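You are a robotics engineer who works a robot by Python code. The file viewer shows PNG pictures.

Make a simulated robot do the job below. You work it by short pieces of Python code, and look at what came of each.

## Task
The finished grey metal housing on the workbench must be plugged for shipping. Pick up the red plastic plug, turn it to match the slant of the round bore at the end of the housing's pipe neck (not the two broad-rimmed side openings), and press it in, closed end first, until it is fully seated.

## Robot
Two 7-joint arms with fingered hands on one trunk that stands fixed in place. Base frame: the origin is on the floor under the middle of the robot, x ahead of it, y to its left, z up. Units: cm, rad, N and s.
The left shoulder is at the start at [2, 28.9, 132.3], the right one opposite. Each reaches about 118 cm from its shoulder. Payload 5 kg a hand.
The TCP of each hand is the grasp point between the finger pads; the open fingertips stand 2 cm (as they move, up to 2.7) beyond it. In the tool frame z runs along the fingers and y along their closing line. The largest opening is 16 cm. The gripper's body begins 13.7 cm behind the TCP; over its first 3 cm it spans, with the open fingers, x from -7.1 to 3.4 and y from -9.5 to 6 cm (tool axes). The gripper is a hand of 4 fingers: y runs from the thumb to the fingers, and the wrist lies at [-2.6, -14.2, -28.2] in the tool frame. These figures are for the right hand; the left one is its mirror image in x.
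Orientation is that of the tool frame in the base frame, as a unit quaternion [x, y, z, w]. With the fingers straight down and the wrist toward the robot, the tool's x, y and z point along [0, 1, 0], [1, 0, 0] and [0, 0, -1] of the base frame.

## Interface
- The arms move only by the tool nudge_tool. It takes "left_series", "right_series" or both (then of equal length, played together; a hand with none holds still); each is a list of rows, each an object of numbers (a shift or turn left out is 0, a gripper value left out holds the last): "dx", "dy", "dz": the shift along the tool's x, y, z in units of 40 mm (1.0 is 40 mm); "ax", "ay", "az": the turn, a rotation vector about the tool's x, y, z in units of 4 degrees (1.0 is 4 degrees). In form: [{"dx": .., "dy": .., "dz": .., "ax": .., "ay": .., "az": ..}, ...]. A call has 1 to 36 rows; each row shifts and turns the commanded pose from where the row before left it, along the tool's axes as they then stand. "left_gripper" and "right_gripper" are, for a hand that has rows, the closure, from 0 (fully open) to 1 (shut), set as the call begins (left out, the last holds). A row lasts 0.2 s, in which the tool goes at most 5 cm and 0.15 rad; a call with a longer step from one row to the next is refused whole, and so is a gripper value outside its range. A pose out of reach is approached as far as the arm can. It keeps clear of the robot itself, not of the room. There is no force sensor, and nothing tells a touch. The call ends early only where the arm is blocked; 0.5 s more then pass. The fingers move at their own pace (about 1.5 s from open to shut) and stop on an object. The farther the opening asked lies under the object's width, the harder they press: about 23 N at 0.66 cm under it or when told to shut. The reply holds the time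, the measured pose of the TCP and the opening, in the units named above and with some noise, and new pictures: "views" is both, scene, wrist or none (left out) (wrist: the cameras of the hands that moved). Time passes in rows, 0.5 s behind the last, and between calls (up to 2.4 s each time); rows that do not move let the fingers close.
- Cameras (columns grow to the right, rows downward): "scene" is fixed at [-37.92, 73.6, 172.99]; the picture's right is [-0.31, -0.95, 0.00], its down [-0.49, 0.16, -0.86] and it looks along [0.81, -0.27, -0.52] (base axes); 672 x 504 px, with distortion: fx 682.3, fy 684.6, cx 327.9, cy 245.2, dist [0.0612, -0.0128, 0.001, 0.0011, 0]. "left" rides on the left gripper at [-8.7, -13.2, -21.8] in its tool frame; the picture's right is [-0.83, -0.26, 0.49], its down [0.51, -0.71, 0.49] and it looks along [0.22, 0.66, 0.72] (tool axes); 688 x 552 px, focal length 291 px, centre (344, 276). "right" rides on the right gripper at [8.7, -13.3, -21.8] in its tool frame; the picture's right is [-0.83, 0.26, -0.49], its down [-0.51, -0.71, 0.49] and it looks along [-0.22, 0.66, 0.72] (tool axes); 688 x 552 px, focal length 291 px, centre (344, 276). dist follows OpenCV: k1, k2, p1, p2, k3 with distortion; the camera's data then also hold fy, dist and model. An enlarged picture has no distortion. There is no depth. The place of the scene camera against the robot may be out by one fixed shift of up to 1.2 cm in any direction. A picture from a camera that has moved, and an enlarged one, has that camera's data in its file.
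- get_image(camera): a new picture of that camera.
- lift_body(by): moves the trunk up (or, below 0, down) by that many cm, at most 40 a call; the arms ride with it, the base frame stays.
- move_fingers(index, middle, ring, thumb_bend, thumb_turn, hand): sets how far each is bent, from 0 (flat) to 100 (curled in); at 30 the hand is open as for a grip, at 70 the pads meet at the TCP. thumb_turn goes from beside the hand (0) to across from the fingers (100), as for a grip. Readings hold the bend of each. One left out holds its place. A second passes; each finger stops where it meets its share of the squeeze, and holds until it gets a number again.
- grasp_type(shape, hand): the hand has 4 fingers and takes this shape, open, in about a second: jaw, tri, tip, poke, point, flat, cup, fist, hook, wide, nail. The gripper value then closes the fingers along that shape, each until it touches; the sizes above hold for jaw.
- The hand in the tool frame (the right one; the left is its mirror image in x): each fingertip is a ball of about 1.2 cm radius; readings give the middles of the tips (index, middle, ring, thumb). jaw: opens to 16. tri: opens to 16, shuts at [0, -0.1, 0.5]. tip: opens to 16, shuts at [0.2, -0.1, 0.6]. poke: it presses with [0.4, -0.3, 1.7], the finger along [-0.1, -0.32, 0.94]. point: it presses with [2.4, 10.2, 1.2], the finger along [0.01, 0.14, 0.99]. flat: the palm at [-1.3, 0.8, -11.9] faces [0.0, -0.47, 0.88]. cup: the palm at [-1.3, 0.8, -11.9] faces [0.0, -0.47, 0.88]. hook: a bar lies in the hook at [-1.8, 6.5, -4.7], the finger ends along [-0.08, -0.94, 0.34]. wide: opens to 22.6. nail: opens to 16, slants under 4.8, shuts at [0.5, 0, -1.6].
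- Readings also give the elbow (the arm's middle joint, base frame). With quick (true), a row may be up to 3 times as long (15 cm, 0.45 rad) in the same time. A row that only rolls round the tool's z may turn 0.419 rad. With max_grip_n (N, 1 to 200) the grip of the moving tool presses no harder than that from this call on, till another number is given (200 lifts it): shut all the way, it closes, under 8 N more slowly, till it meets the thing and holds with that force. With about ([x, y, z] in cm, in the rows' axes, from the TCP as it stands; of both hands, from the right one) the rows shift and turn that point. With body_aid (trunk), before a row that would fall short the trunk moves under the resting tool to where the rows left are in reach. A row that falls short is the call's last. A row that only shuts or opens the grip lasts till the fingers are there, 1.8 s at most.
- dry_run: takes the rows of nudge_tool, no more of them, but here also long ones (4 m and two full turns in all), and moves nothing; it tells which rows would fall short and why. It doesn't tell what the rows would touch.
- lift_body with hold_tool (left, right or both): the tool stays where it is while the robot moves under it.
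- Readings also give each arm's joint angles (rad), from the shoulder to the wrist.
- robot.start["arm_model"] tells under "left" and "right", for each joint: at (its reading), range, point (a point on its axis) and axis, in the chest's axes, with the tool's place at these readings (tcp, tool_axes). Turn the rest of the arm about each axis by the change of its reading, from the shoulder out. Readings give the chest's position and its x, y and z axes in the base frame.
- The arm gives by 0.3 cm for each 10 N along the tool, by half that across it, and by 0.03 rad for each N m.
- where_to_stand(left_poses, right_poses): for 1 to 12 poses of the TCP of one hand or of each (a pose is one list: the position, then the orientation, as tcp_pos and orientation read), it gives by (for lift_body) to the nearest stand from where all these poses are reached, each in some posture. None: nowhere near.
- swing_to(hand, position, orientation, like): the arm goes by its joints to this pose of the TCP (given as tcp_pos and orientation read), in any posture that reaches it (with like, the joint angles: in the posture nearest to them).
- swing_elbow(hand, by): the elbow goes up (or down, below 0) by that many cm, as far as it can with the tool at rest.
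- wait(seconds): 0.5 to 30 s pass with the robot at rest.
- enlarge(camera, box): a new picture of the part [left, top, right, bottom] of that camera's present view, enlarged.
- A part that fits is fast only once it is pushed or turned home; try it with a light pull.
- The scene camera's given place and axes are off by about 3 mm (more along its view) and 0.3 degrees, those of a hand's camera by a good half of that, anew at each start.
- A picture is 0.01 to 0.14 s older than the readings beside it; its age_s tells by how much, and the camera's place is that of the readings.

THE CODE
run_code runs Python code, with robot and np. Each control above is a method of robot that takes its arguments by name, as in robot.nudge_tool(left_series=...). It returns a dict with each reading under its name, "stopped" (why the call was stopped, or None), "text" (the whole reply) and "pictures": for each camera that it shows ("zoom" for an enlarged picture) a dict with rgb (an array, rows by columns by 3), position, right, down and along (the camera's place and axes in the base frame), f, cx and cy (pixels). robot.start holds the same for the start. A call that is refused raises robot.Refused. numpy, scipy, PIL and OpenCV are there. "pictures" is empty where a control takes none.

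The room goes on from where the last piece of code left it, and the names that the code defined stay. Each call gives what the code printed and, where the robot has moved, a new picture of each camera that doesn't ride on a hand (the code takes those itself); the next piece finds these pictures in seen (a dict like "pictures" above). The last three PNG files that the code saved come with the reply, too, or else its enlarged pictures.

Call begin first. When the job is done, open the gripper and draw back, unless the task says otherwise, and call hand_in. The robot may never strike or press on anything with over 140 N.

Request:
begin()

```text
The code runs in /workdir/runs/start0.
t: 0.0
left_tcp_pos: [50.3, 59.27, 128.95]
left_orientation: [0.707, 0.707, -0.001, 0.001]
left_opening: 15.96
left_shape: jaw
left_bend: [30.0, 30.0, 30.0, 30.0, 97.0]
left_fingertips: [[-1.14, 9.11, 0.5], [1.9, 9.18, 0.6], [4.77, 9.36, -0.04], [-0.01, -9.22, 0.28]]
left_joint angles: [2.646, -0.183, -1.161, 1.983, -1.854, 1.122, 1.492]
left_elbow: [24.6, 24.07, 170.75]
right_tcp_pos: [59.41, 8.74, 127.55]
right_orientation: [0.707, 0.707, -0.001, 0.0]
right_opening: 15.96
right_shape: jaw
right_bend: [30.0, 30.0, 30.0, 30.0, 97.0]
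right_fingertips: [[1.05, 9.14, 0.5], [-1.87, 9.15, 0.63], [-4.83, 9.33, -0.04], [-0.05, -9.27, 0.33]]
right_joint angles: [2.457, 0.147, 1.164, 1.778, 1.738, 1.166, -1.593]
right_elbow: [31.36, -32.29, 165.8]
trunk travel left (down, up): [-32.5, 36.5]
chest position: [0.85, 0.3, 132.15]
chest axes: [[1.0, 0.0002, -0.0062], [-0.0002, 1.0, -0.0025], [0.0062, 0.0025, 1.0]]
at 0 s; pictures: scene
```

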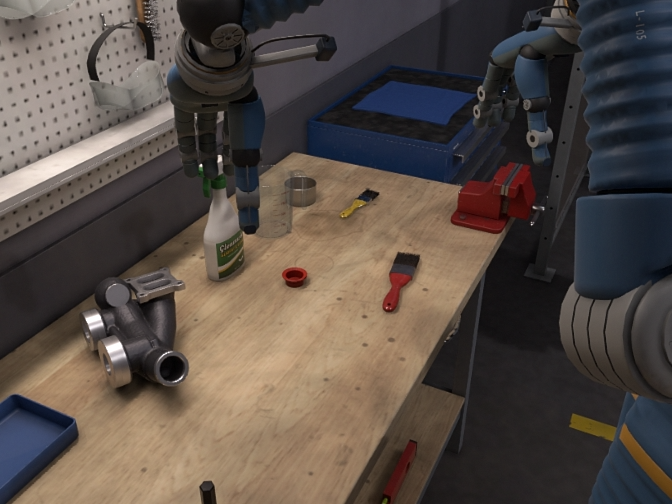

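```python
from PIL import Image
import cv2, json
print({k:v for k,v in robot.start.items() if k not in('pictures','text')})
print({k:{kk:vv for kk,vv in v.items() if kk!='rgb'} for k,v in robot.start['pictures'].items()})
def save(p,name): Image.fromarray(np.asarray(p['rgb'] if isinstance(p,dict) else p).astype(np.uint8)).save(name)
L=robot.get_image(camera='left'); R=robot.get_image(camera='right')
print(L['text'])
L0=L['pictures']['left'];R0=R['pictures']['right']
save(L0,'l.png');save(R0,'r.png')
Z0=robot.enlarge(camera='scene',box=[60,250,220,410])['pictures']['zoom']
save(Z0,'z.png')
print({k:v for k,v in Z0.items() if k!='rgb'})
print({k:v for k,v in L0.items() if k!='rgb'})
```

```text
{'stopped': None, 't': 0.0, 'left_tcp_pos': [50.3, 59.27, 128.95], 'left_orientation': [0.707, 0.707, -0.001, 0.001], 'left_opening': 15.96, 'left_shape': 'jaw', 'left_bend': [30.0, 30.0, 30.0, 30.0, 97.0], 'left_fingertips': [[-1.14, 9.11, 0.5], [1.9, 9.18, 0.6], [4.77, 9.36, -0.04], [-0.01, -9.22, 0.28]], 'left_joint angles': [2.646, -0.183, -1.161, 1.983, -1.854, 1.122, 1.492], 'left_elbow': [24.6, 24.07, 170.75], 'right_tcp_pos': [59.41, 8.74, 127.55], 'right_orientation': [0.707, 0.707, -0.001, 0.0], 'right_opening': 15.96, 'right_shape': 'jaw', 'right_bend': [30.0, 30.0, 30.0, 30.0, 97.0], 'right_fingertips': [[1.05, 9.14, 0.5], [-1.87, 9.15, 0.63], [-4.83, 9.33, -0.04], [-0.05, -9.27, 0.33]], 'right_joint angles': [2.457, 0.147, 1.164, 1.778, 1.738, 1.166, -1.593], 'right_elbow': [31.36, -32.29, 165.8], 'trunk travel left (down, up)': [-32.5, 36.5], 'chest position': [0.85, 0.3, 132.15], 'chest axes': [[1.0, 0.0002, -0.0062], [-0.0002, 1.0, -0.0025], [0.0062, 0.0025, 1.0]], 'arm_model': {'left': {'at': [2.64592, -0.18326, -1.16012, 1.98339, -1.85406, 1.12242, 1.49295], 'range':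 [[-1.15192, 2.96706], [-0.40143, 2.56563], [-2.56563, 2.56563], [0.03491, 2.51327], [-2.86234, 2.86234], [-2.00713, 2.00713], [-3.00197, 3.00197]], 'point': [[1.17, 20.49, 0.15], [1.17, 28.57, 0.17], [7.37, 26.1, 11.81], [23.34, 23.45, 38.83], [28.17, 36.0, 36.48], [34.05, 61.26, 25.74], [37.41, 61.28, 21.39]], 'axis': [[0.0, -1.0, -0.0025], [-0.8826, -0.0012, 0.4701], [-0.4623, 0.1845, -0.8673], [-0.775, 0.3912, 0.4963], [-0.2094, -0.8999, 0.3825], [-0.7891, -0.0755, -0.6095], [-0.6111, -0.0032, 0.7915]], 'slides': [False, False, False, False, False, False, False], 'tcp': [48.62, 58.73, -2.3], 'tool_axes': [[-0.0001, 1.0, 0.0039], [0.9999, 0.0001, 0.0117], [0.0117, 0.0039, -0.9999]]}, 'right': {'at': [2.45725, 0.14748, 1.16448, 1.77762, 1.73817, 1.16588, -1.59296], 'range': [[-1.15192, 2.96706], [-0.40143, 2.56563], [-2.56563, 2.56563], [0.03491, 2.51327], [-2.86234, 2.86234], [-2.00713, 2.00713], [-3.00197, 3.00197]], 'point': [[1.17, -21.16, 0.05], [1.17, -29.24, 0.03], [9.5, -31.24, 10.36], [30.28, -32.75, 33.97], [36.06, -20.45, 32.57], [43.26, 5.38, 24.27], [46.62, 5.4, 19.92]], 'axis': [[0.0, -1.0, -0.0025], [0.7787, 0.0016, -0.6273], [0.6205, -0.1488, 0.7699], [-0.6789, 0.3894, 0.6224], [0.2566, 0.9202, -0.2958], [-0.7915, 0.0244, -0.6107], [0.611, 0.0034, -0.7916]], 'slides': [False, False, False, False, False, False, False], 'tcp': [57.83, 8.14, -3.75], 'tool_axes': [[-0.0003, 1.0, 0.004], [0.9999, 0.0002, 0.0115], [0.0115, 0.004, -0.9999]]}}}
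{'scene': {'position': array([-37.92,  73.6 , 172.99]), 'right': array([-0.311 , -0.9504,  0.    ]), 'down': array([-0.49  ,  0.1604, -0.8568]), 'along': array([ 0.8143, -0.2665, -0.5156]), 'f': 682.3, 'cx': 327.9, 'cy': 245.2, 'fy': 684.6, 'dist': array([ 0.0612, -0.0128,  0.001 ,  0.0011,  0.    ]), 'model': 'radial', 'age_s': 0.116}, 'right': {'position': array([ 46.31,  17.47, 149.49]), 'right': array([ 0.26  , -0.8339,  0.487 ]), 'down': array([-0.7089, -0.5073, -0.49  ]), 'along': array([ 0.6556, -0.2178, -0.7231]), 'f': 291.1, 'cx': 344.0, 'cy': 276.0, 'age_s': 0.041}, 'left': {'position': array([ 37.07,  50.76, 150.75]), 'right': array([-0.2593, -0.836 , -0.4837]), 'down': array([-0.7103,  0.5044, -0.4911]), 'along': array([ 0.6544,  0.2162, -0.7245]), 'f': 291.1, 'cx': 344.0, 'cy': 276.0, 'age_s': 0.019}}
taken
{'position': array([-37.92,  73.6 , 172.99]), 'right': array([-0.311 , -0.9504,  0.    ]), 'down': array([-0.49  ,  0.1604, -0.8568]), 'along': array([ 0.8143, -0.2665, -0.5156]), 'f': 2173.4, 'cx': 930.4, 'cy': -14.9, 'age_s': 0.116}
{'position': array([ 37.07,  50.76, 150.75]), 'right': array([-0.2593, -0.836 , -0.4837]), 'down': array([-0.7103,  0.5044, -0.4911]), 'along': array([ 0.6544,  0.2162, -0.7245]), 'f': 291.1, 'cx': 344.0, 'cy': 276.0, 'age_s': 0.019}
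at 0 s; pictures: l.png, r.png, z.png
```

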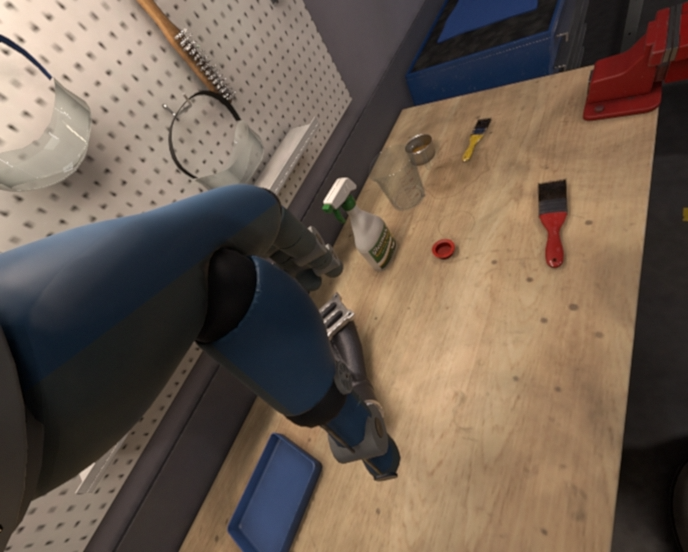

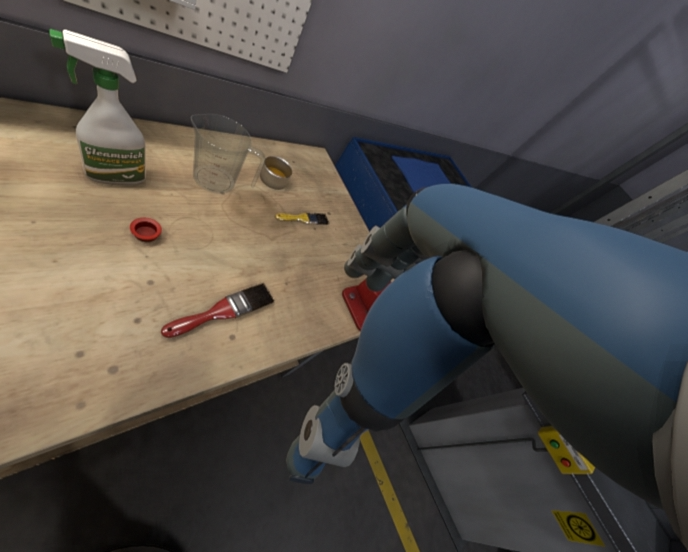

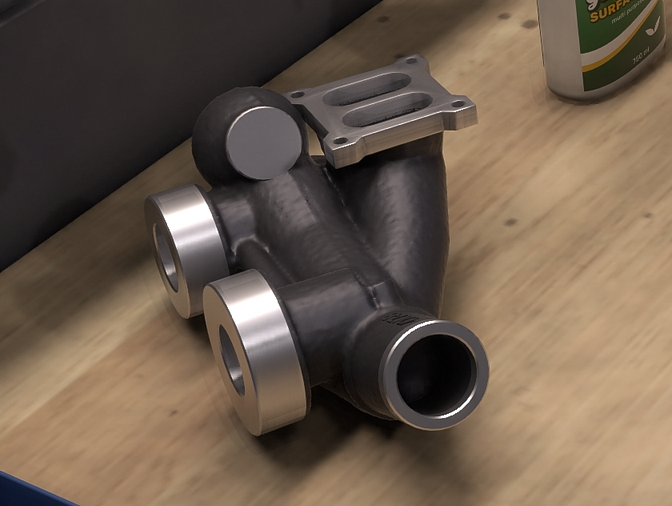

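```python
Zp=robot.enlarge(camera='scene',box=[265,255,325,300])['pictures']['zoom']; save(Zp,'a.png')
Zpl=robot.enlarge(camera='left',box=[414,226,474,274])['pictures']['zoom']; save(Zpl,'b.png')
Zpr=robot.enlarge(camera='right',box=[116,206,176,254])['pictures']['zoom']; save(Zpr,'c.png')
Zb=robot.enlarge(camera='scene',box=[120,330,220,405])['pictures']['zoom']
for z in (Zp,Zpl,Zpr,Zb): print(z['rgb'].shape,{k:v for k,v in z.items() if k!='rgb'})
```

```text
(506, 672, 3) {'position': array([-37.92,  73.6 , 172.99]), 'right': array([-0.311 , -0.9504,  0.    ]), 'down': array([-0.49  ,  0.1604, -0.8568]), 'along': array([ 0.8143, -0.2665, -0.5156]), 'f': 7643.0, 'cx': 704.0, 'cy': -107.5, 'age_s': 0.116}
(552, 688, 3) {'position': array([ 37.07,  50.76, 150.75]), 'right': array([-0.2593, -0.836 , -0.4837]), 'down': array([-0.7103,  0.5044, -0.4911]), 'along': array([ 0.6544,  0.2162, -0.7245]), 'f': 3338.0, 'cx': -802.7, 'cy': 574.1, 'age_s': 0.019}
(552, 688, 3) {'position': array([ 46.31,  17.47, 149.49]), 'right': array([ 0.26  , -0.8339,  0.487 ]), 'down': array([-0.7089, -0.5073, -0.49  ]), 'along': array([ 0.6556, -0.2178, -0.7231]), 'f': 3338.0, 'cx': 2614.4, 'cy': 803.5, 'age_s': 0.041}
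(506, 672, 3) {'position': array([-37.92,  73.6 , 172.99]), 'right': array([-0.311 , -0.9504,  0.    ]), 'down': array([-0.49  ,  0.1604, -0.8568]), 'along': array([ 0.8143, -0.2665, -0.5156]), 'f': 4617.2, 'cx': 1399.2, 'cy': -567.5, 'age_s': 0.116}
at 0 s; pictures: a.png, b.png, c.png
```

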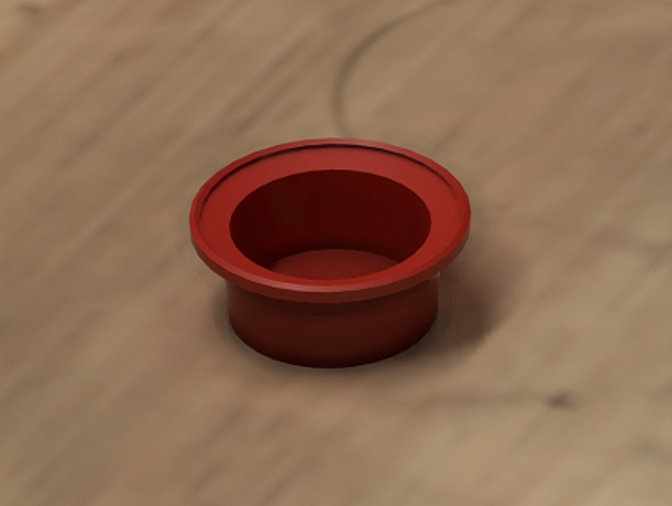

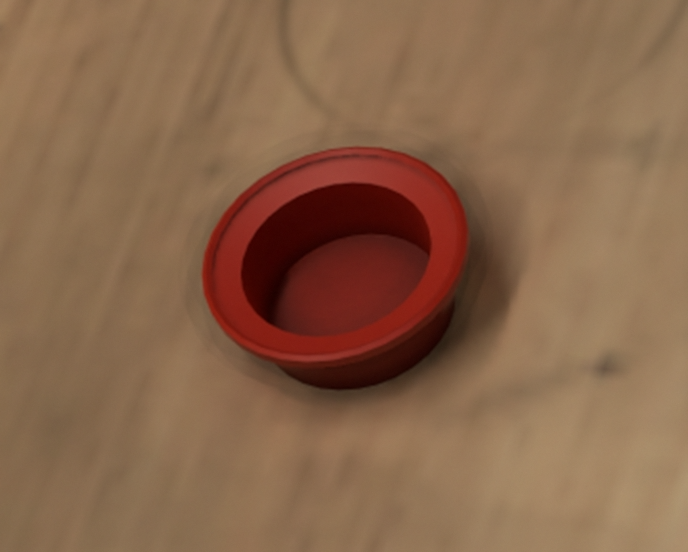

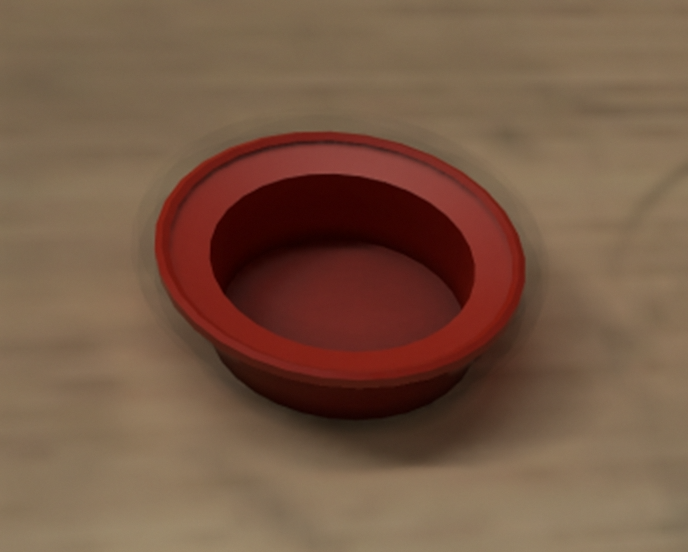

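```python
from scipy.spatial.transform import Rotation as Rot
from scipy.optimize import least_squares
np.set_printoptions(precision=3,suppress=True,linewidth=150)
def axes(c):
    M=np.array([c['right'],c['down'],c['along']],float)
    U,S,Vt=np.linalg.svd(M); return U@Vt
def ray(c,u,v):
    if 'dist' in c:
        K=np.array([[c['f'],0,c['cx']],[0,c['fy'],c['cy']],[0,0,1]])
        x,y=cv2.undistortPoints(np.array([[[u,v]]],float),K,np.array(c['dist']))[0,0]
    else: x=(u-c['cx'])/c['f'];y=(v-c['cy'])/c['f']
    d=axes(c).T@np.array([x,y,1]); return np.array(c['position'],float),d/np.linalg.norm(d)
def proj(c,P):
    P=np.atleast_2d(P).astype(float); q=(P-c['position'])@axes(c).T
    if 'dist' in c:
        K=np.array([[c['f'],0,c['cx']],[0,c['fy'],c['cy']],[0,0,1]])
        return cv2.projectPoints(q,np.zeros(3),np.zeros(3),K,np.array(c['dist']))[0][:,0]
    return np.c_[c['f']*q[:,0]/q[:,2]+c['cx'],c['f']*q[:,1]/q[:,2]+c['cy']]
def tri(obs):
    A=np.zeros((3,3));b=np.zeros(3);rs=[ray(*o) for o in obs]
    for p,d in rs:
        M=np.eye(3)-np.outer(d,d);A+=M;b+=M@p
    X=np.linalg.solve(A,b)
    return X,[round(float(np.linalg.norm(np.cross(X-p,d))),2) for p,d in rs]
def onz(c,u,v,z):
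    p,d=ray(c,u,v); return p+d*(z-p[2])/d[2]
print(tri([(Zp,330,214),(Zpl,336,256),(Zpr,341,256)]))
print(tri([(Zpl,336,256),(Zpr,341,256)]))
print(tri([(Zp,330,214),(Zpl,336,256)]))
print(tri([(Zp,330,214),(Zpr,341,256)]))
print('knot',tri([(Zp,556,401),(Zpl,604,366)]))
S0=robot.start['pictures']['scene']
print('brush hole',tri([(S0,388,306),(L0,555,261),(R0,168,331)]))
save(Zb,'a.png')
```

```text
(array([80.913, 42.596, 92.334]), [0.41, 0.09, 0.33])
(array([80.891, 42.703, 92.645]), [0.1, 0.1])
(array([81.386, 42.366, 91.701]), [0.21, 0.21])
(array([80.84 , 42.562, 92.365]), [0.37, 0.37])
knot (array([77.409, 39.069, 89.21 ]), [0.22, 0.22])
brush hole (array([65.421, 27.227, 91.104]), [0.34, 0.22, 0.26])
at 0 s; pictures: a.png
```

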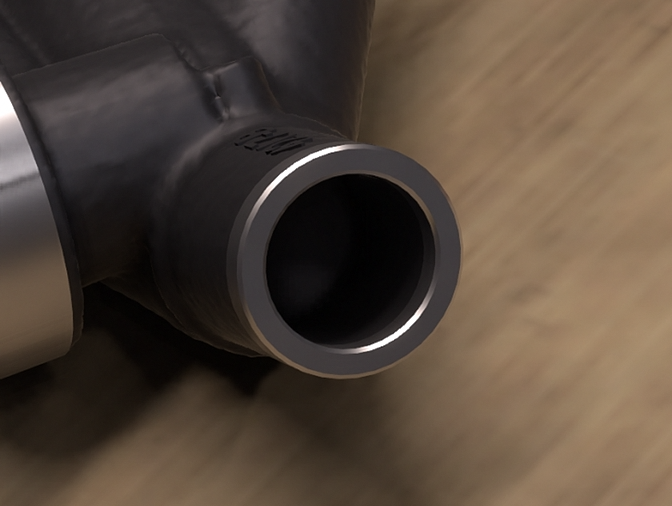

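```python
for z in (95,100,105): print(z,onz(Zb,350,261,z))
for px in [(100,385),(90,345),(160,280),(120,295),(75,425),(15,395),(207,490)]: print(px,onz(S0,*px,90.3), onz(S0,*px,100))
print('bottle',onz(S0,226,275,90.3),'table edge',onz(S0,345,500,90.3),onz(S0,510,230,90.3),'back',onz(S0,0,357,90.3),onz(S0,290,153,90.3))
state={'r':robot.start}
def upd(r):
    if 'left_tcp_pos' in r: state['r']=r
    if r.get('stopped'): print('STOPPED',r['stopped'])
    return r
def pose(h):
    r=state['r']; return np.array(r[h+'_tcp_pos'],float),Rot.from_quat(r[h+'_orientation'])
def rows_between(p0,R0,p1,R1,step=3.0,astep=0.1,n=None):
    rv=(R0.inv()*R1).as_rotvec()
    if n is None: n=max(1,int(np.ceil(max(np.linalg.norm(p1-p0)/step,np.linalg.norm(rv)/astep))))
    rows=[];Rc=R0
    for i in range(n):
        d=Rc.inv().apply((p1-p0)/n)/4; a=np.degrees(rv/n)/4
        rows.append(dict(dx=float(d[0]),dy=float(d[1]),dz=float(d[2]),ax=float(a[0]),ay=float(a[1]),az=float(a[2])))
        Rc=Rc*Rot.from_rotvec(rv/n)
    return rows
def show(h):
    r=state['r'];p,R=pose(h)
    print(h,'t',r['t'],'pos',p,'q',r[h+'_orientation'],'open',r[h+'_opening'],'J',r[h+'_joint angles'],'elbow',r[h+'_elbow'])
def move(h,p1,R1=None,step=3.0,astep=0.1,dry=False,**kw):
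    p0,R0=pose(h); R1=R0 if R1 is None else R1
    rows=rows_between(p0,R0,np.array(p1,float),R1,step,astep)
    if dry:
        r=robot.dry_run(**{h+'_series':rows[:36]}); print(r['text']); return r
    for i in range(0,len(rows),36):
        r=upd(robot.nudge_tool(**{h+'_series':rows[i:i+36]},**kw))
        if r['stopped']: break
    show(h); return r
def pic(c): return robot.get_image(camera=c)['pictures'][c]
def zoom(c,box): return robot.enlarge(camera=c,box=[int(b) for b in box])['pictures']['zoom']
def zoomat(c,P,half=40,base=None):
    b=base or pic(c); u,v=proj(b,P)[0]; H,W=b['rgb'].shape[:2]; hh=half*H/W
    u=min(max(u,half),W-half); v=min(max(v,hh),H-hh)
    return zoom(c,[round(u-half),round(v-hh),round(u+half),round(v+hh)])
Rdown=Rot.from_matrix(np.array([[0,1,0],[1,0,0],[0,0,-1]]).T)
move('left',[45,80,127],Rdown,dry=True)
```

```text
95 [54.952 71.066 95.   ]
100 [ 48.998  71.229 100.   ]
105 [ 43.044  71.391 105.   ]
(100, 385) [60.288 83.304 90.3  ] [ 48.768  82.166 100.   ]
(90, 345) [72.155 84.672 90.3  ] [ 59.242  83.373 100.   ]
(160, 280) [90.168 69.869 90.3  ] [ 75.143  70.307 100.   ]
(120, 295) [87.109 78.363 90.3  ] [ 72.443  77.804 100.   ]
(75, 425) [51.868 87.449 90.3  ] [ 41.335  85.824 100.   ]
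(15, 395) [62.384 97.    90.3  ] [ 50.618  94.255 100.   ]
(207, 490) [32.303 69.285 90.3  ] [ 24.066  69.791 100.   ]
bottle [87.638 55.99  90.3  ] table edge [24.322 50.648 90.3  ] [ 85.728 -13.384  90.3  ] back [ 73.83  100.186  90.3  ] [147.487  24.992  90.3  ]
every row is in reach
left fingertips at the last pose, as now bent (base frame): [[53.9, 78.9, 126.7], [54.0, 81.9, 126.6], [54.1, 84.8, 127.3], [35.5, 80.0, 126.9]]
at 0 s; pictures: scene
```

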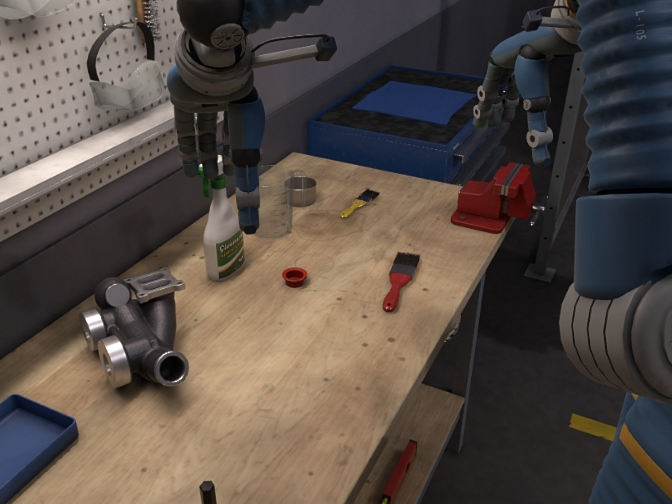

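```python
r=move('left',[38,82,129],Rdown)
L1=pic('left'); save(L1,'a.png')
Zs=zoom('scene',[150,420,270,504]); save(Zs,'b.png')
```

```text
left t 3.4 pos [ 37.83  82.15 129.06] q [0.707, 0.707, -0.001, 0.0] open 15.96 J [2.705, 0.281, -1.391, 1.621, -2.042, 1.257, 1.356] elbow [20.42, 44.66, 170.02]
at 3 s; pictures: scene, a.png, b.png
```

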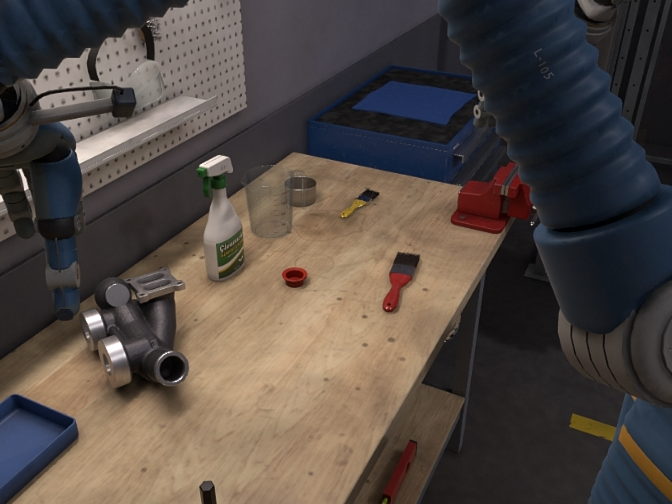

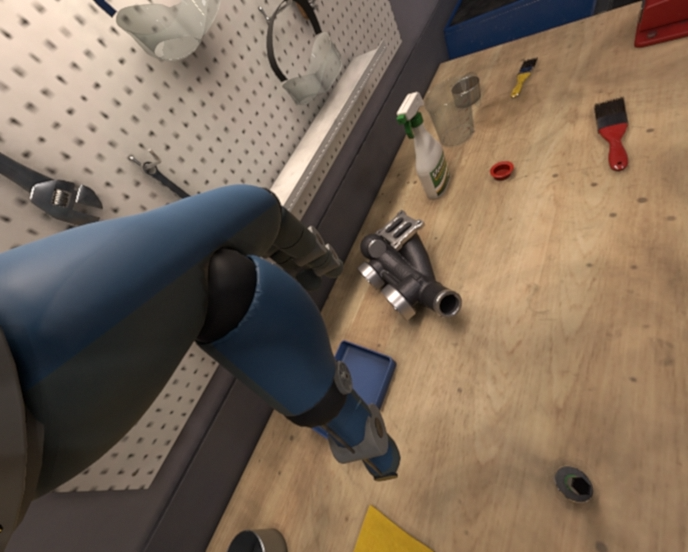

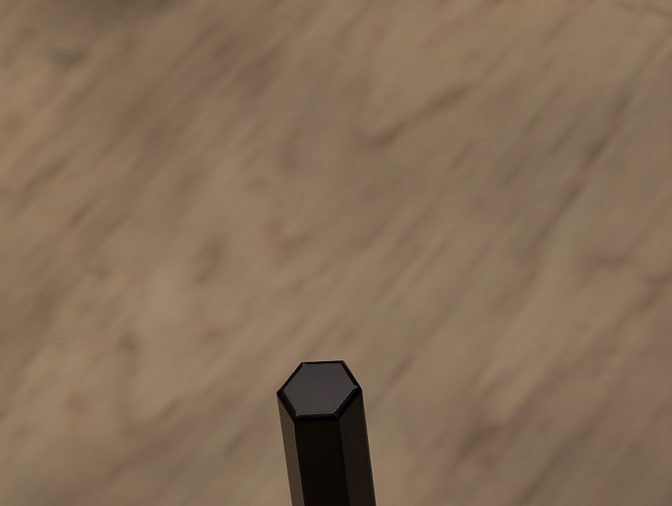

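```python
Zb1=zoom('left',[418,276,478,324]); save(Zb1,'a.png')
Zh1=zoom('left',[340,200,490,320]); save(Zh1,'b.png')
Zx1=zoom('left',[534,450,614,514]); save(Zx1,'c.png')
Zp1=zoom('left',[472,146,532,194])
print(tri([(S0,207,487),(L1,579,485)]))
print(tri([(Zb,350,261),(L1,450,303)]))
```

```text
(array([ 22.369,  70.076, 102.51 ]), [0.23, 0.23])
(array([52.925, 71.148, 96.701]), [0.03, 0.03])
at 3 s; pictures: a.png, b.png, c.png
```

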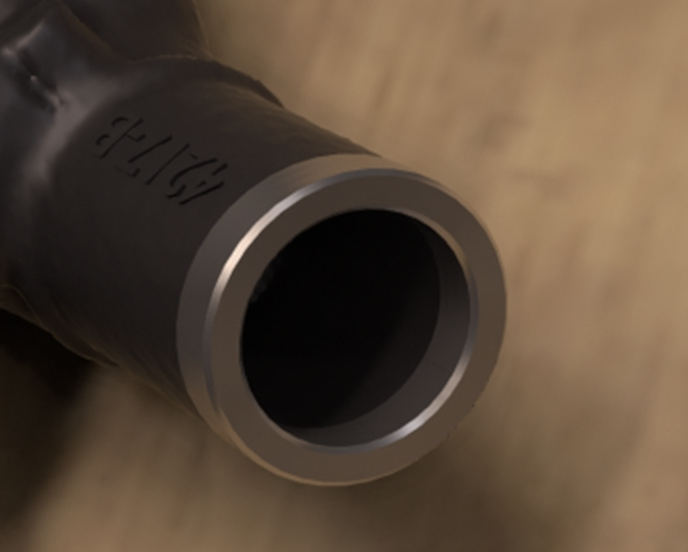

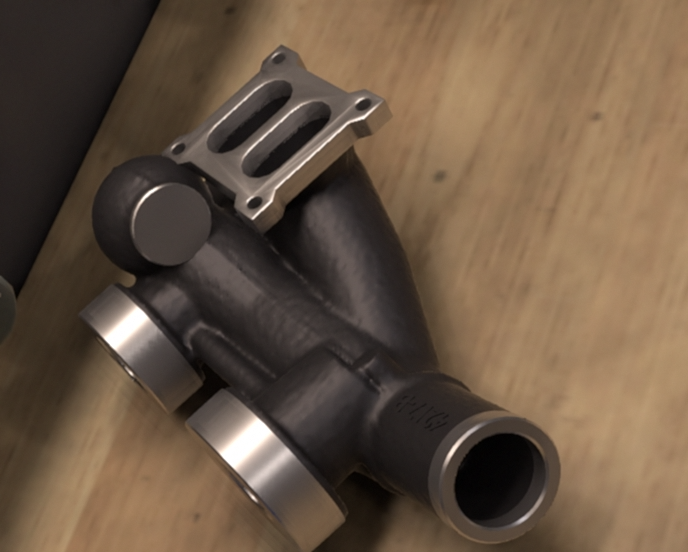

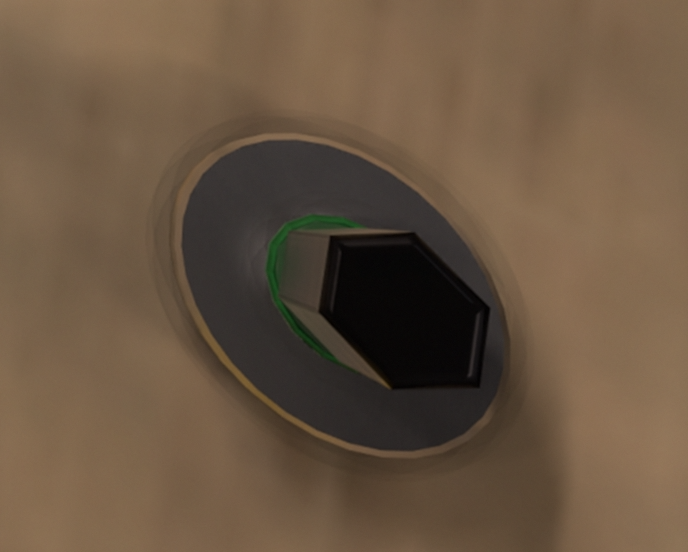

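```python
from scipy.ndimage import map_coordinates, gaussian_filter
def basis(n):
    n=n/np.linalg.norm(n); a=np.cross([0,0,1.],n) if abs(n[2])<0.95 else np.cross([0,1.,0],n); a/=np.linalg.norm(a); return a,np.cross(n,a)
def circ(C,n,r,N=90):
    a,b=basis(n); t=np.linspace(0,2*np.pi,N,endpoint=False); return C+r*(np.outer(np.cos(t),a)+np.outer(np.sin(t),b))
def nvec(az,el): return np.array([np.cos(el)*np.cos(az),np.cos(el)*np.sin(az),np.sin(el)])
def cres(c,pts,C,n,r):
    # px distance of pts to projected circle
    q=proj(c,circ(C,n,r,720)); pts=np.asarray(pts,float)
    d=np.linalg.norm(pts[:,None]-q[None],axis=2); i=d.argmin(1)
    t=q[(i+1)%720]-q[i-1]; t/=np.linalg.norm(t,axis=1)[:,None]
    e=pts-q[i]; s=t[:,0]*e[:,1]-t[:,1]*e[:,0]
    return s*np.linalg.norm(C-c['position'])/c['f']
def overlay(c,circles,pts=None,sc=1,gain=1.0):
    im=np.ascontiguousarray(np.clip(255*(c['rgb']/255.)**(1/gain),0,255).astype(np.uint8))
    if sc!=1: im=cv2.resize(im,None,fx=sc,fy=sc,interpolation=cv2.INTER_CUBIC)
    for C,n,r in circles:
        for u,v in proj(c,circ(C,n,r,72)): cv2.circle(im,(int(round(u*sc)),int(round(v*sc))),1,(0,255,0),-1)
    if pts is not None:
        for u,v in pts: cv2.circle(im,(int(round(u*sc)),int(round(v*sc))),1,(0,200,255),-1)
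    return im
pin_s=[(264,270),(275,222),(310,186),(355,174),(405,189),(436,245),(424,305),(390,340),(345,354),(290,335)]
pout_s=[(247,270),(262,205),(305,163),(360,149),(425,172),(458,245),(440,320),(395,363),(340,375),(275,347)]
pin_l=[(240,345),(258,280),(310,227),(380,208),(445,228),(478,300),(460,375),(400,436),(330,452),(265,417)]
pout_l=[(212,340),(238,258),(300,198),(375,177),(465,208),(503,300),(480,395),(410,462),(325,481),(240,433)]
def f(x):
    C=x[:3];n=nvec(x[3],x[4])
    return np.r_[cres(Zb,pin_s,C,n,x[5]),cres(Zb,pout_s,C,n,x[6]),cres(Zb1,pin_l,C,n,x[5]),cres(Zb1,pout_l,C,n,x[6])]
s=least_squares(f,[52.9,71.1,96.7,np.radians(205),0.6,2.1,2.7],diff_step=1e-4); x=s.x
print(x,np.degrees(x[3:5]),nvec(x[3],x[4]),np.std(s.fun))
B=x[:3];nB=nvec(x[3],x[4])
save(overlay(Zb,[(B,nB,x[5]),(B,nB,x[6])]),'a.png');save(overlay(Zb1,[(B,nB,x[5]),(B,nB,x[6])]),'b.png')
for nm,o in dict(nozzle=[(S0,203,170),(L0,328,207),(R0,55,37)],headback=[(seen['scene'],229,160),(L0,352,183),(R0,133,66)]).items(): print(nm,tri(o))
print('bottle base',[onz(R0,*p,90.3) for p in[(86,178),(115,184),(145,181)]],'beaker',[onz(R0,*p,90.3) for p in [(196,183),(215,192),(234,188)]])
```

```text
[52.594 71.275 96.897  3.452  0.515  2.207  2.738] [197.809  29.503] [-0.829 -0.266  0.492] 0.14058385174359606
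nozzle (array([ 85.847,  58.969, 116.807]), [0.26, 0.11, 0.18])
headback (array([ 91.758,  52.685, 115.222]), [0.13, 0.68, 0.57])
bottle base [array([86.01 , 58.856, 90.3  ]), array([88.316, 54.708, 90.3  ]), array([93.159, 51.672, 90.3  ])] beaker [array([100.833,  44.24 ,  90.3  ]), array([101.603,  39.595,  90.3  ]), array([106.493,  37.017,  90.3  ])]
at 3 s; pictures: a.png, b.png
```

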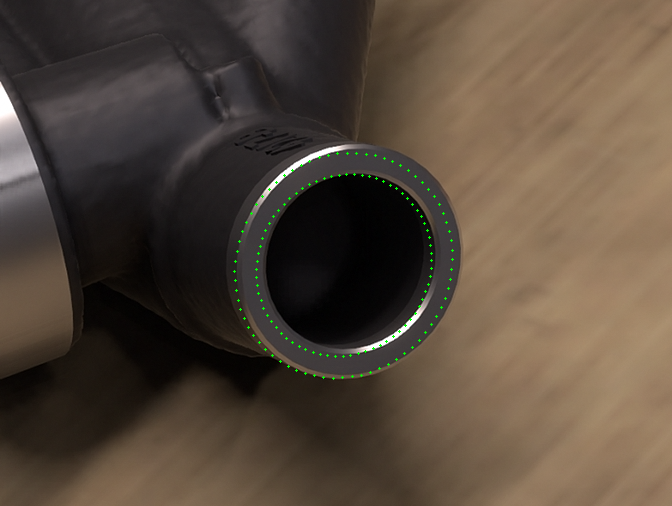

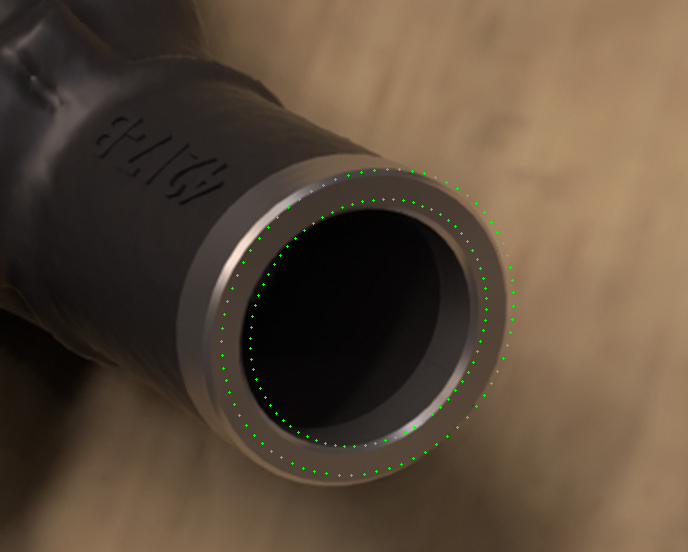

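```python
def tips(h='left'):
    r=state['r']; print(r[h+'_shape'],'open',r[h+'_opening'],'bend',r[h+'_bend'],'tips',r[h+'_fingertips'])
def grip(v,n=1,h='left',**kw):
    r=upd(robot.nudge_tool(**{h+'_series':[{}]*n,h+'_gripper':v},**kw)); tips(h); return r
upd(robot.grasp_type(shape='tri',hand='left')); tips()
for g in (0.4,0.55,0.66):
    grip(g)
save(pic('left'),'a.png')
save(pic('scene'),'b.png')
upd(robot.grasp_type(shape='tip',hand='left')); tips()
for g in (0.55,0.66):
    grip(g)
save(pic('left'),'c.png')
```

```text
tri open 15.75 bend [31.0, 30.0, 92.0, 30.0, 97.0] tips [[-1.48, 9.05, 0.53], [1.46, 9.16, 0.57], [4.45, -1.05, -8.06], [-0.01, -9.22, 0.28]]
tri open 9.67 bend [46.0, 46.0, 95.0, 46.0, 99.0] tips [[-1.53, 6.0, 0.72], [1.64, 5.95, 0.59], [4.52, -1.12, -8.66], [0.02, -6.17, 0.56]]
tri open 7.07 bend [52.0, 52.0, 95.0, 53.0, 100.0] tips [[-1.52, 4.79, 0.66], [1.61, 4.8, 0.56], [4.52, -1.12, -8.66], [-0.06, -5.04, 0.51]]
tri open 5.45 bend [57.0, 56.0, 95.0, 57.0, 100.0] tips [[-1.53, 3.89, 0.6], [1.62, 3.98, 0.61], [4.52, -1.12, -8.66], [0.04, -4.07, 0.43]]
tip open 15.09 bend [31.0, 92.0, 95.0, 30.0, 97.0] tips [[-0.03, 8.99, 0.56], [1.6, -0.57, -6.99], [4.52, -1.12, -8.66], [0.04, -9.2, 0.29]]
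tip open 6.77 bend [52.0, 93.0, 95.0, 54.0, 100.0] tips [[-0.09, 4.77, 0.69], [1.62, -0.66, -7.36], [4.54, -1.08, -8.64], [0.07, -5.02, 0.5]]
tip open 5.44 bend [55.0, 93.0, 95.0, 57.0, 100.0] tips [[0.0, 4.07, 0.69], [1.63, -0.63, -7.37], [4.52, -1.14, -8.69], [-0.01, -4.07, 0.47]]
at 14 s; pictures: scene, a.png, b.png, c.png
```

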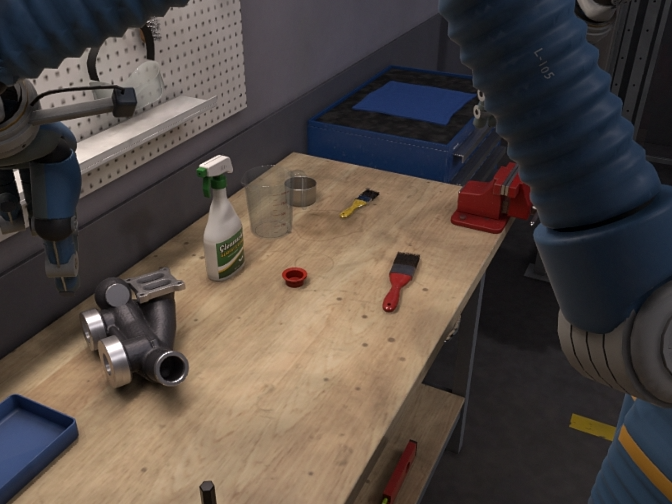

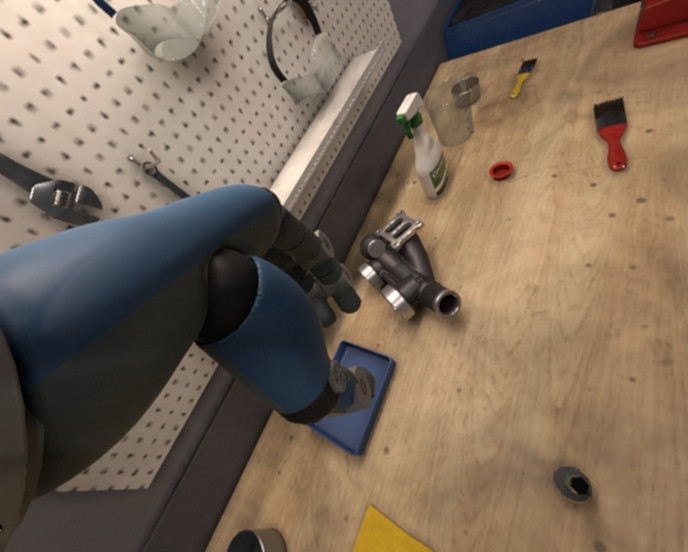

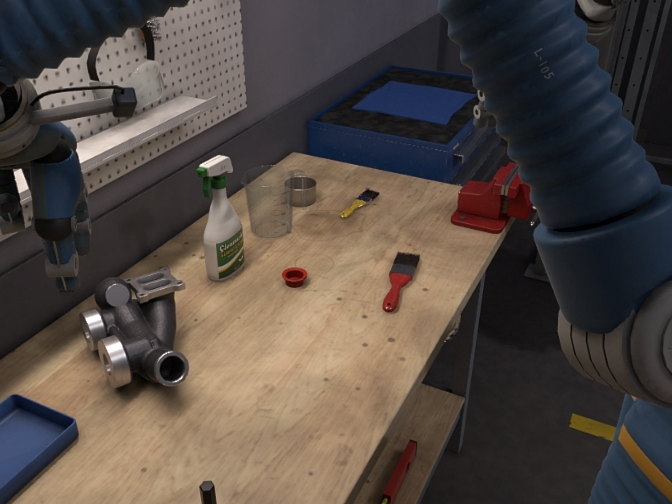

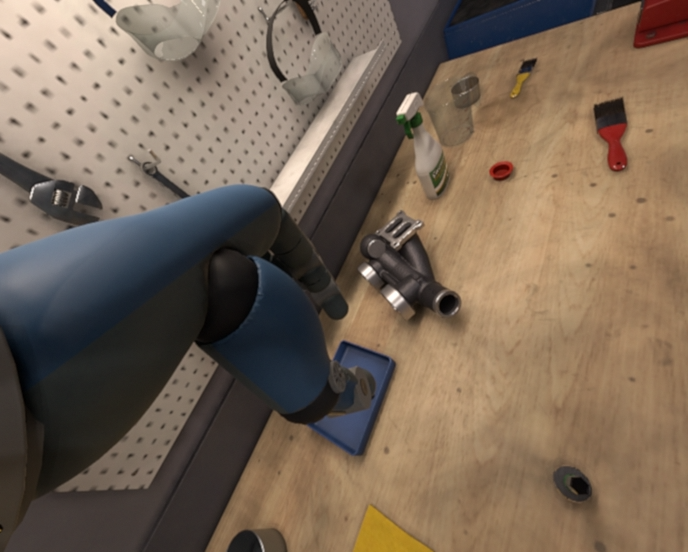

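```python
upd(robot.grasp_type(shape='tri',hand='left')); tips()
def Rins(n,roll=0):
    z=-n/np.linalg.norm(n); y=np.cross([0,0,1.],z); y/=np.linalg.norm(y); up=np.cross(z,y)
    y=np.cos(roll)*y+np.sin(roll)*up
    return Rot.from_matrix(np.array([np.cross(y,z),y,z]).T)
def dry(h,wps):
    p,R=pose(h);rows=[]
    for p1,R1 in wps:
        p1=np.array(p1,float); rows+=rows_between(p,R,p1,R1,step=15,astep=0.4);p,R=p1,R1
    r=robot.dry_run(**{h+'_series':rows}); print(len(rows),r['text'])
Ri=Rins(nB); print(Ri.as_matrix())
dry('left',[([48,72,122],Rdown),(B+10*nB+[0,0,8],Ri),(B+10*nB,Ri),(B,Ri)])
print(robot.where_to_stand(left_poses=[list(B)+list(Ri.as_quat()),list(B+10*nB)+list(Ri.as_quat()),[80.9,42.7,92.6]+list(Rdown.as_quat())])['text'])
```

```text
tri open 14.76 bend [32.0, 35.0, 95.0, 33.0, 97.0] tips [[-1.43, 8.71, 0.67], [1.66, 8.37, 0.71], [4.58, -1.17, -8.57], [-0.01, -9.25, 0.33]]
[[-0.469 -0.306  0.829]
 [-0.151  0.952  0.266]
 [-0.87   0.    -0.492]]
10 left hand would fall short: row 7, 8, 9 (row 7: joint 4 at its end (1 is at the shoulder); short by 1.6 cm and 0.262 rad; another posture of the arm reaches the last pose; with body_aid the robot looks for a place from which the rows are in reach)
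left fingertips at the last pose, as now bent (base frame): [[51.1, 80.2, 97.8], [49.9, 79.4, 95.2], [43.7, 67.4, 97.1], [55.7, 62.7, 96.7]]
by: 0.0
at 15 s; pictures: scene
```

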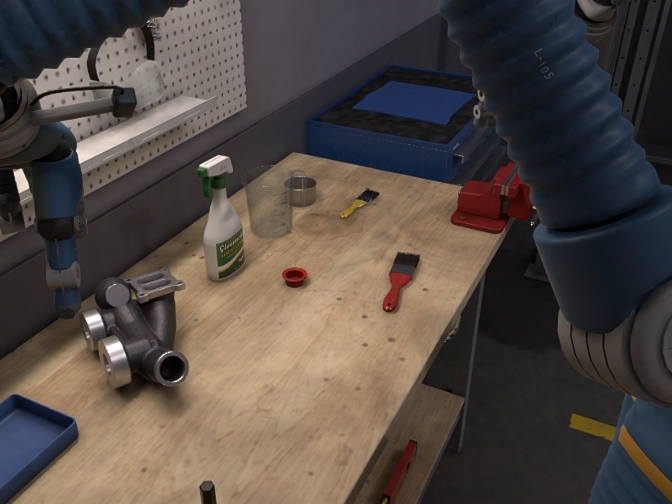

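```python
upd(robot.lift_body(by=15)); show('left'); show('right')
dry('left',[([50,70,125],Rdown),(B+10*nB+[0,0,8],Ri),(B+10*nB,Ri),(B,Ri)])
dry('left',[([50,70,125],Rdown),(B+10*nB+[0,0,8],Rins(nB,0.35)),(B+10*nB,Rins(nB,0.35)),(B,Rins(nB,0.35))])
dry('left',[([50,70,125],Rdown),([80.9,42.7,120],Rdown),([80.9,42.7,92.6],Rdown)])
```

```text
left t 17.4 pos [ 37.81  82.01 144.16] q [0.707, 0.707, -0.001, 0.0] open 15.16 J [2.709, 0.279, -1.393, 1.627, -2.046, 1.255, 1.356] elbow [20.18, 44.75, 185.13]
right t 17.4 pos [ 59.39   8.89 142.42] q [0.707, 0.707, -0.001, 0.0] open 15.96 J [2.457, 0.154, 1.162, 1.78, 1.74, 1.164, -1.597] elbow [31.26, -32.56, 181.16]
10 every row is in reach
left fingertips at the last pose, as now bent (base frame): [[51.1, 80.5, 98.0], [49.7, 80.2, 95.3], [43.8, 67.4, 97.2], [55.8, 62.7, 96.7]]
9 every row is in reach
left fingertips at the last pose, as now bent (base frame): [[52.9, 79.9, 100.6], [51.2, 80.6, 98.1], [43.3, 69.0, 97.1], [54.1, 62.8, 93.9]]
7 every row is in reach
left fingertips at the last pose, as now bent (base frame): [[90.1, 41.3, 91.9], [90.2, 44.4, 91.9], [79.9, 47.4, 101.1], [71.7, 42.9, 92.2]]
at 19 s; pictures: scene
```

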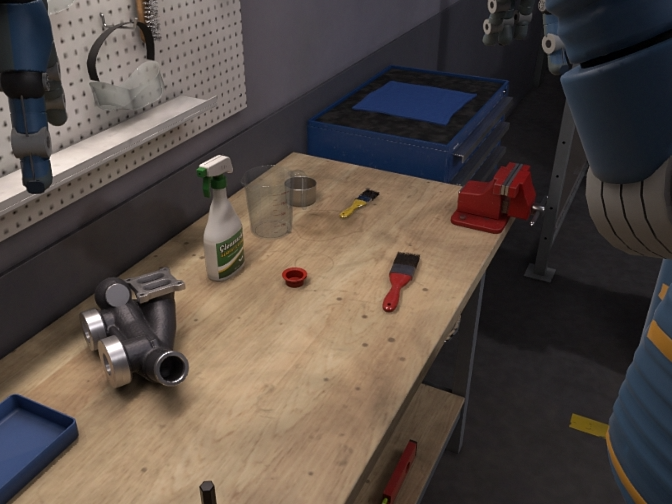

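```python
views=[]
def boreview(c='left',P=None,half=None):
    P=B if P is None else P
    b=pic(c); d=np.linalg.norm(P-b['position']); 
    half=half or max(30,int(291*5.0/d))
    z=zoomat(c,P,half,b); z=dict(z); z['cam']=c; z['pose']=pose(c) if c!='scene' else None
    return b,z
move('left',[44,80,117],Rdown)
b,z=boreview(); views.append(z); save(b,'a.png'); save(z,'b.png')
move('left',[58,80,119],Rdown)
b,z=boreview(); views.append(z); save(z,'c.png')
```

```text
left t 23.6 pos [ 43.88  80.01 117.03] q [0.707, 0.707, 0.0, -0.001] open 15.16 J [2.508, 0.522, -1.044, 1.785, -1.71, 0.867, 0.949] elbow [25.59, 54.02, 176.19]
left t 27.4 pos [ 58.04  79.88 118.83] q [0.707, 0.707, -0.001, -0.001] open 15.16 J [2.339, 0.449, -0.895, 1.531, -1.747, 0.85, 1.262] elbow [31.8, 50.99, 173.31]
at 29 s; pictures: scene, a.png, b.png, c.png
```

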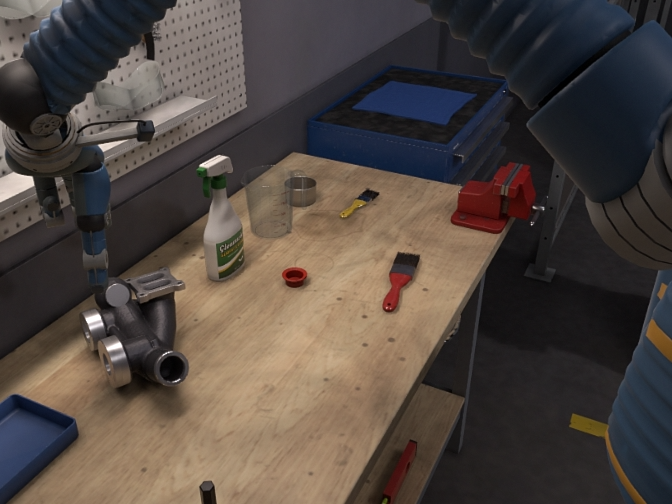

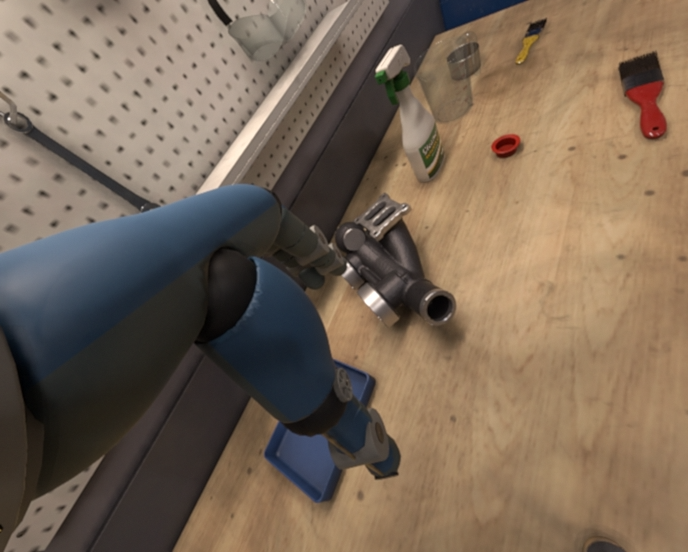

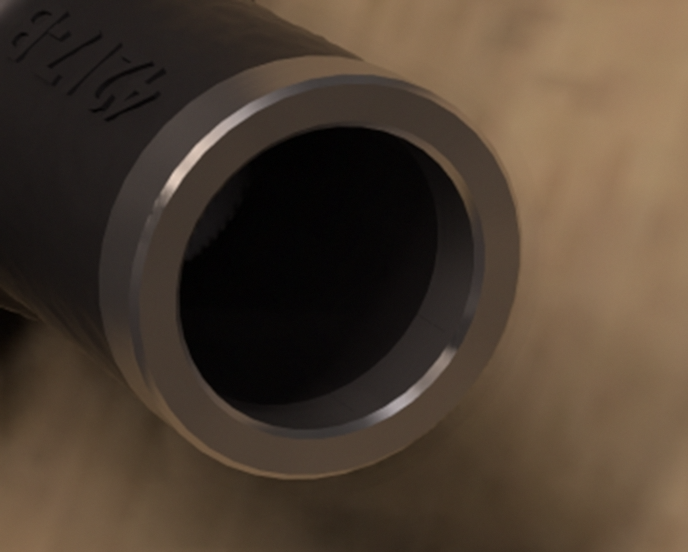

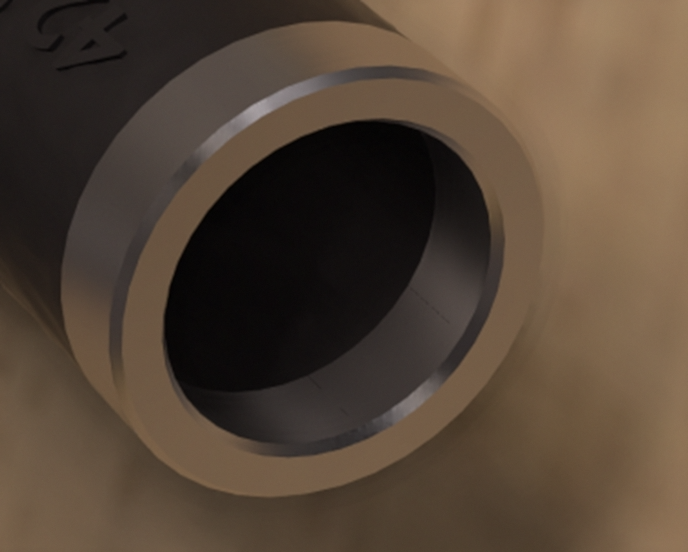

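```python
grip(0.5)
move('left',[52,68,122],Rdown)
move('left',B+10*nB+[0,0,10],Ri)
b,z=boreview(); save(b,'a.png'); save(z,'b.png'); zz=z
```

```text
tri open 8.0 bend [50.0, 50.0, 95.0, 50.0, 100.0] tips [[-1.49, 5.22, 0.71], [1.52, 5.16, 0.65], [4.58, -1.17, -8.57], [-0.04, -5.37, 0.47]]
left t 34.7 pos [ 52.08  68.14 121.98] q [0.707, 0.707, 0.003, -0.002] open 7.94 J [2.546, 0.278, -0.895, 1.946, -1.627, 0.754, 1.047] elbow [27.51, 43.78, 181.21]
left t 39.5 pos [ 44.32  68.72 111.93] q [-0.134, 0.855, 0.075, 0.496] open 7.94 J [2.398, 1.175, -0.286, 2.436, 0.084, 1.698, 0.773] elbow [15.46, 70.68, 156.77]
at 40 s; pictures: scene, a.png, b.png
```

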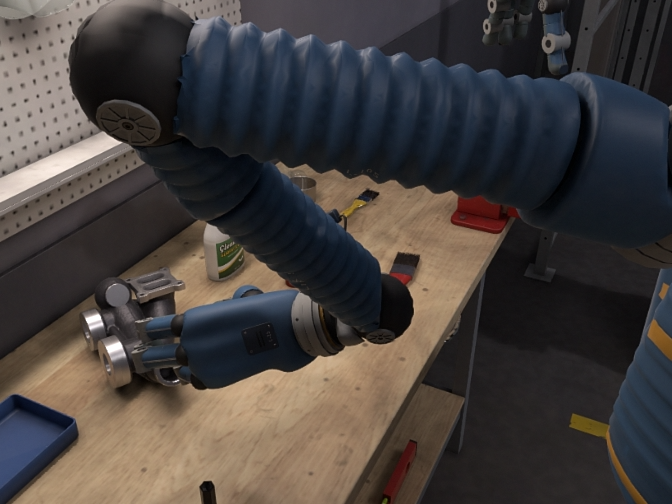

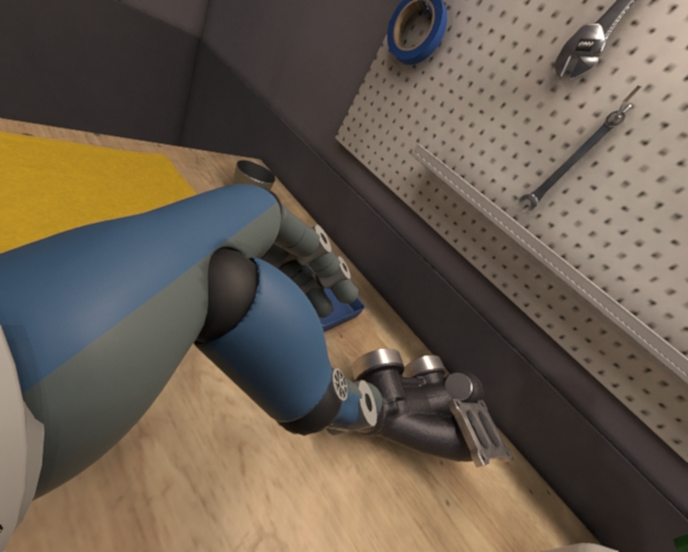

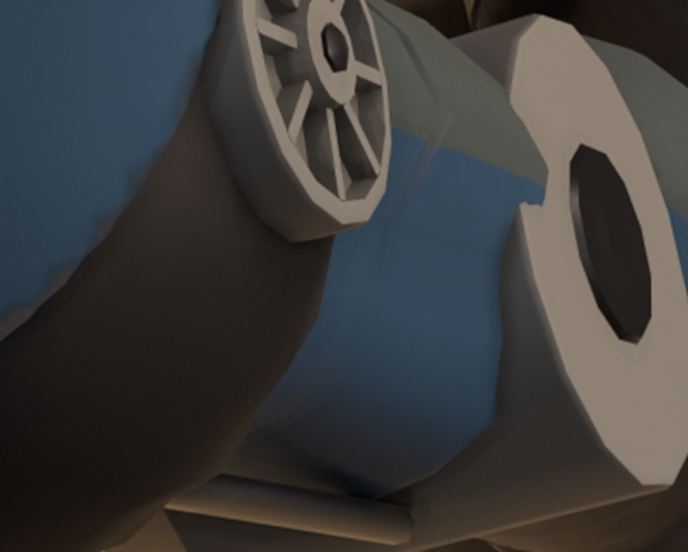

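```python
move('left',B+7*nB+[0,0,8],Ri,step=2)
move('left',B+7*nB+[0,0,0.5],Ri,step=2)
b,z=boreview(); save(b,'a.png'); save(z,'b.png'); zz=z
p,R=pose('left'); print('hex in tool',R.inv().apply(np.array([22.4,70.1,102.5])-p))
```

```text
left t 40.7 pos [ 46.75  69.22 108.41] q [-0.137, 0.852, 0.081, 0.498] open 7.94 J [2.162, 1.237, -0.038, 2.33, 0.066, 1.7, 0.721] elbow [16.02, 71.22, 152.42]
left t 42.1 pos [ 46.77  69.4  100.84] q [-0.133, 0.853, 0.077, 0.5] open 7.94 J [1.763, 1.147, 0.194, 2.182, 0.047, 1.691, 0.876] elbow [21.33, 69.4, 147.61]
hex in tool [  9.786   8.061 -20.89 ]
at 42 s; pictures: scene, a.png, b.png
```

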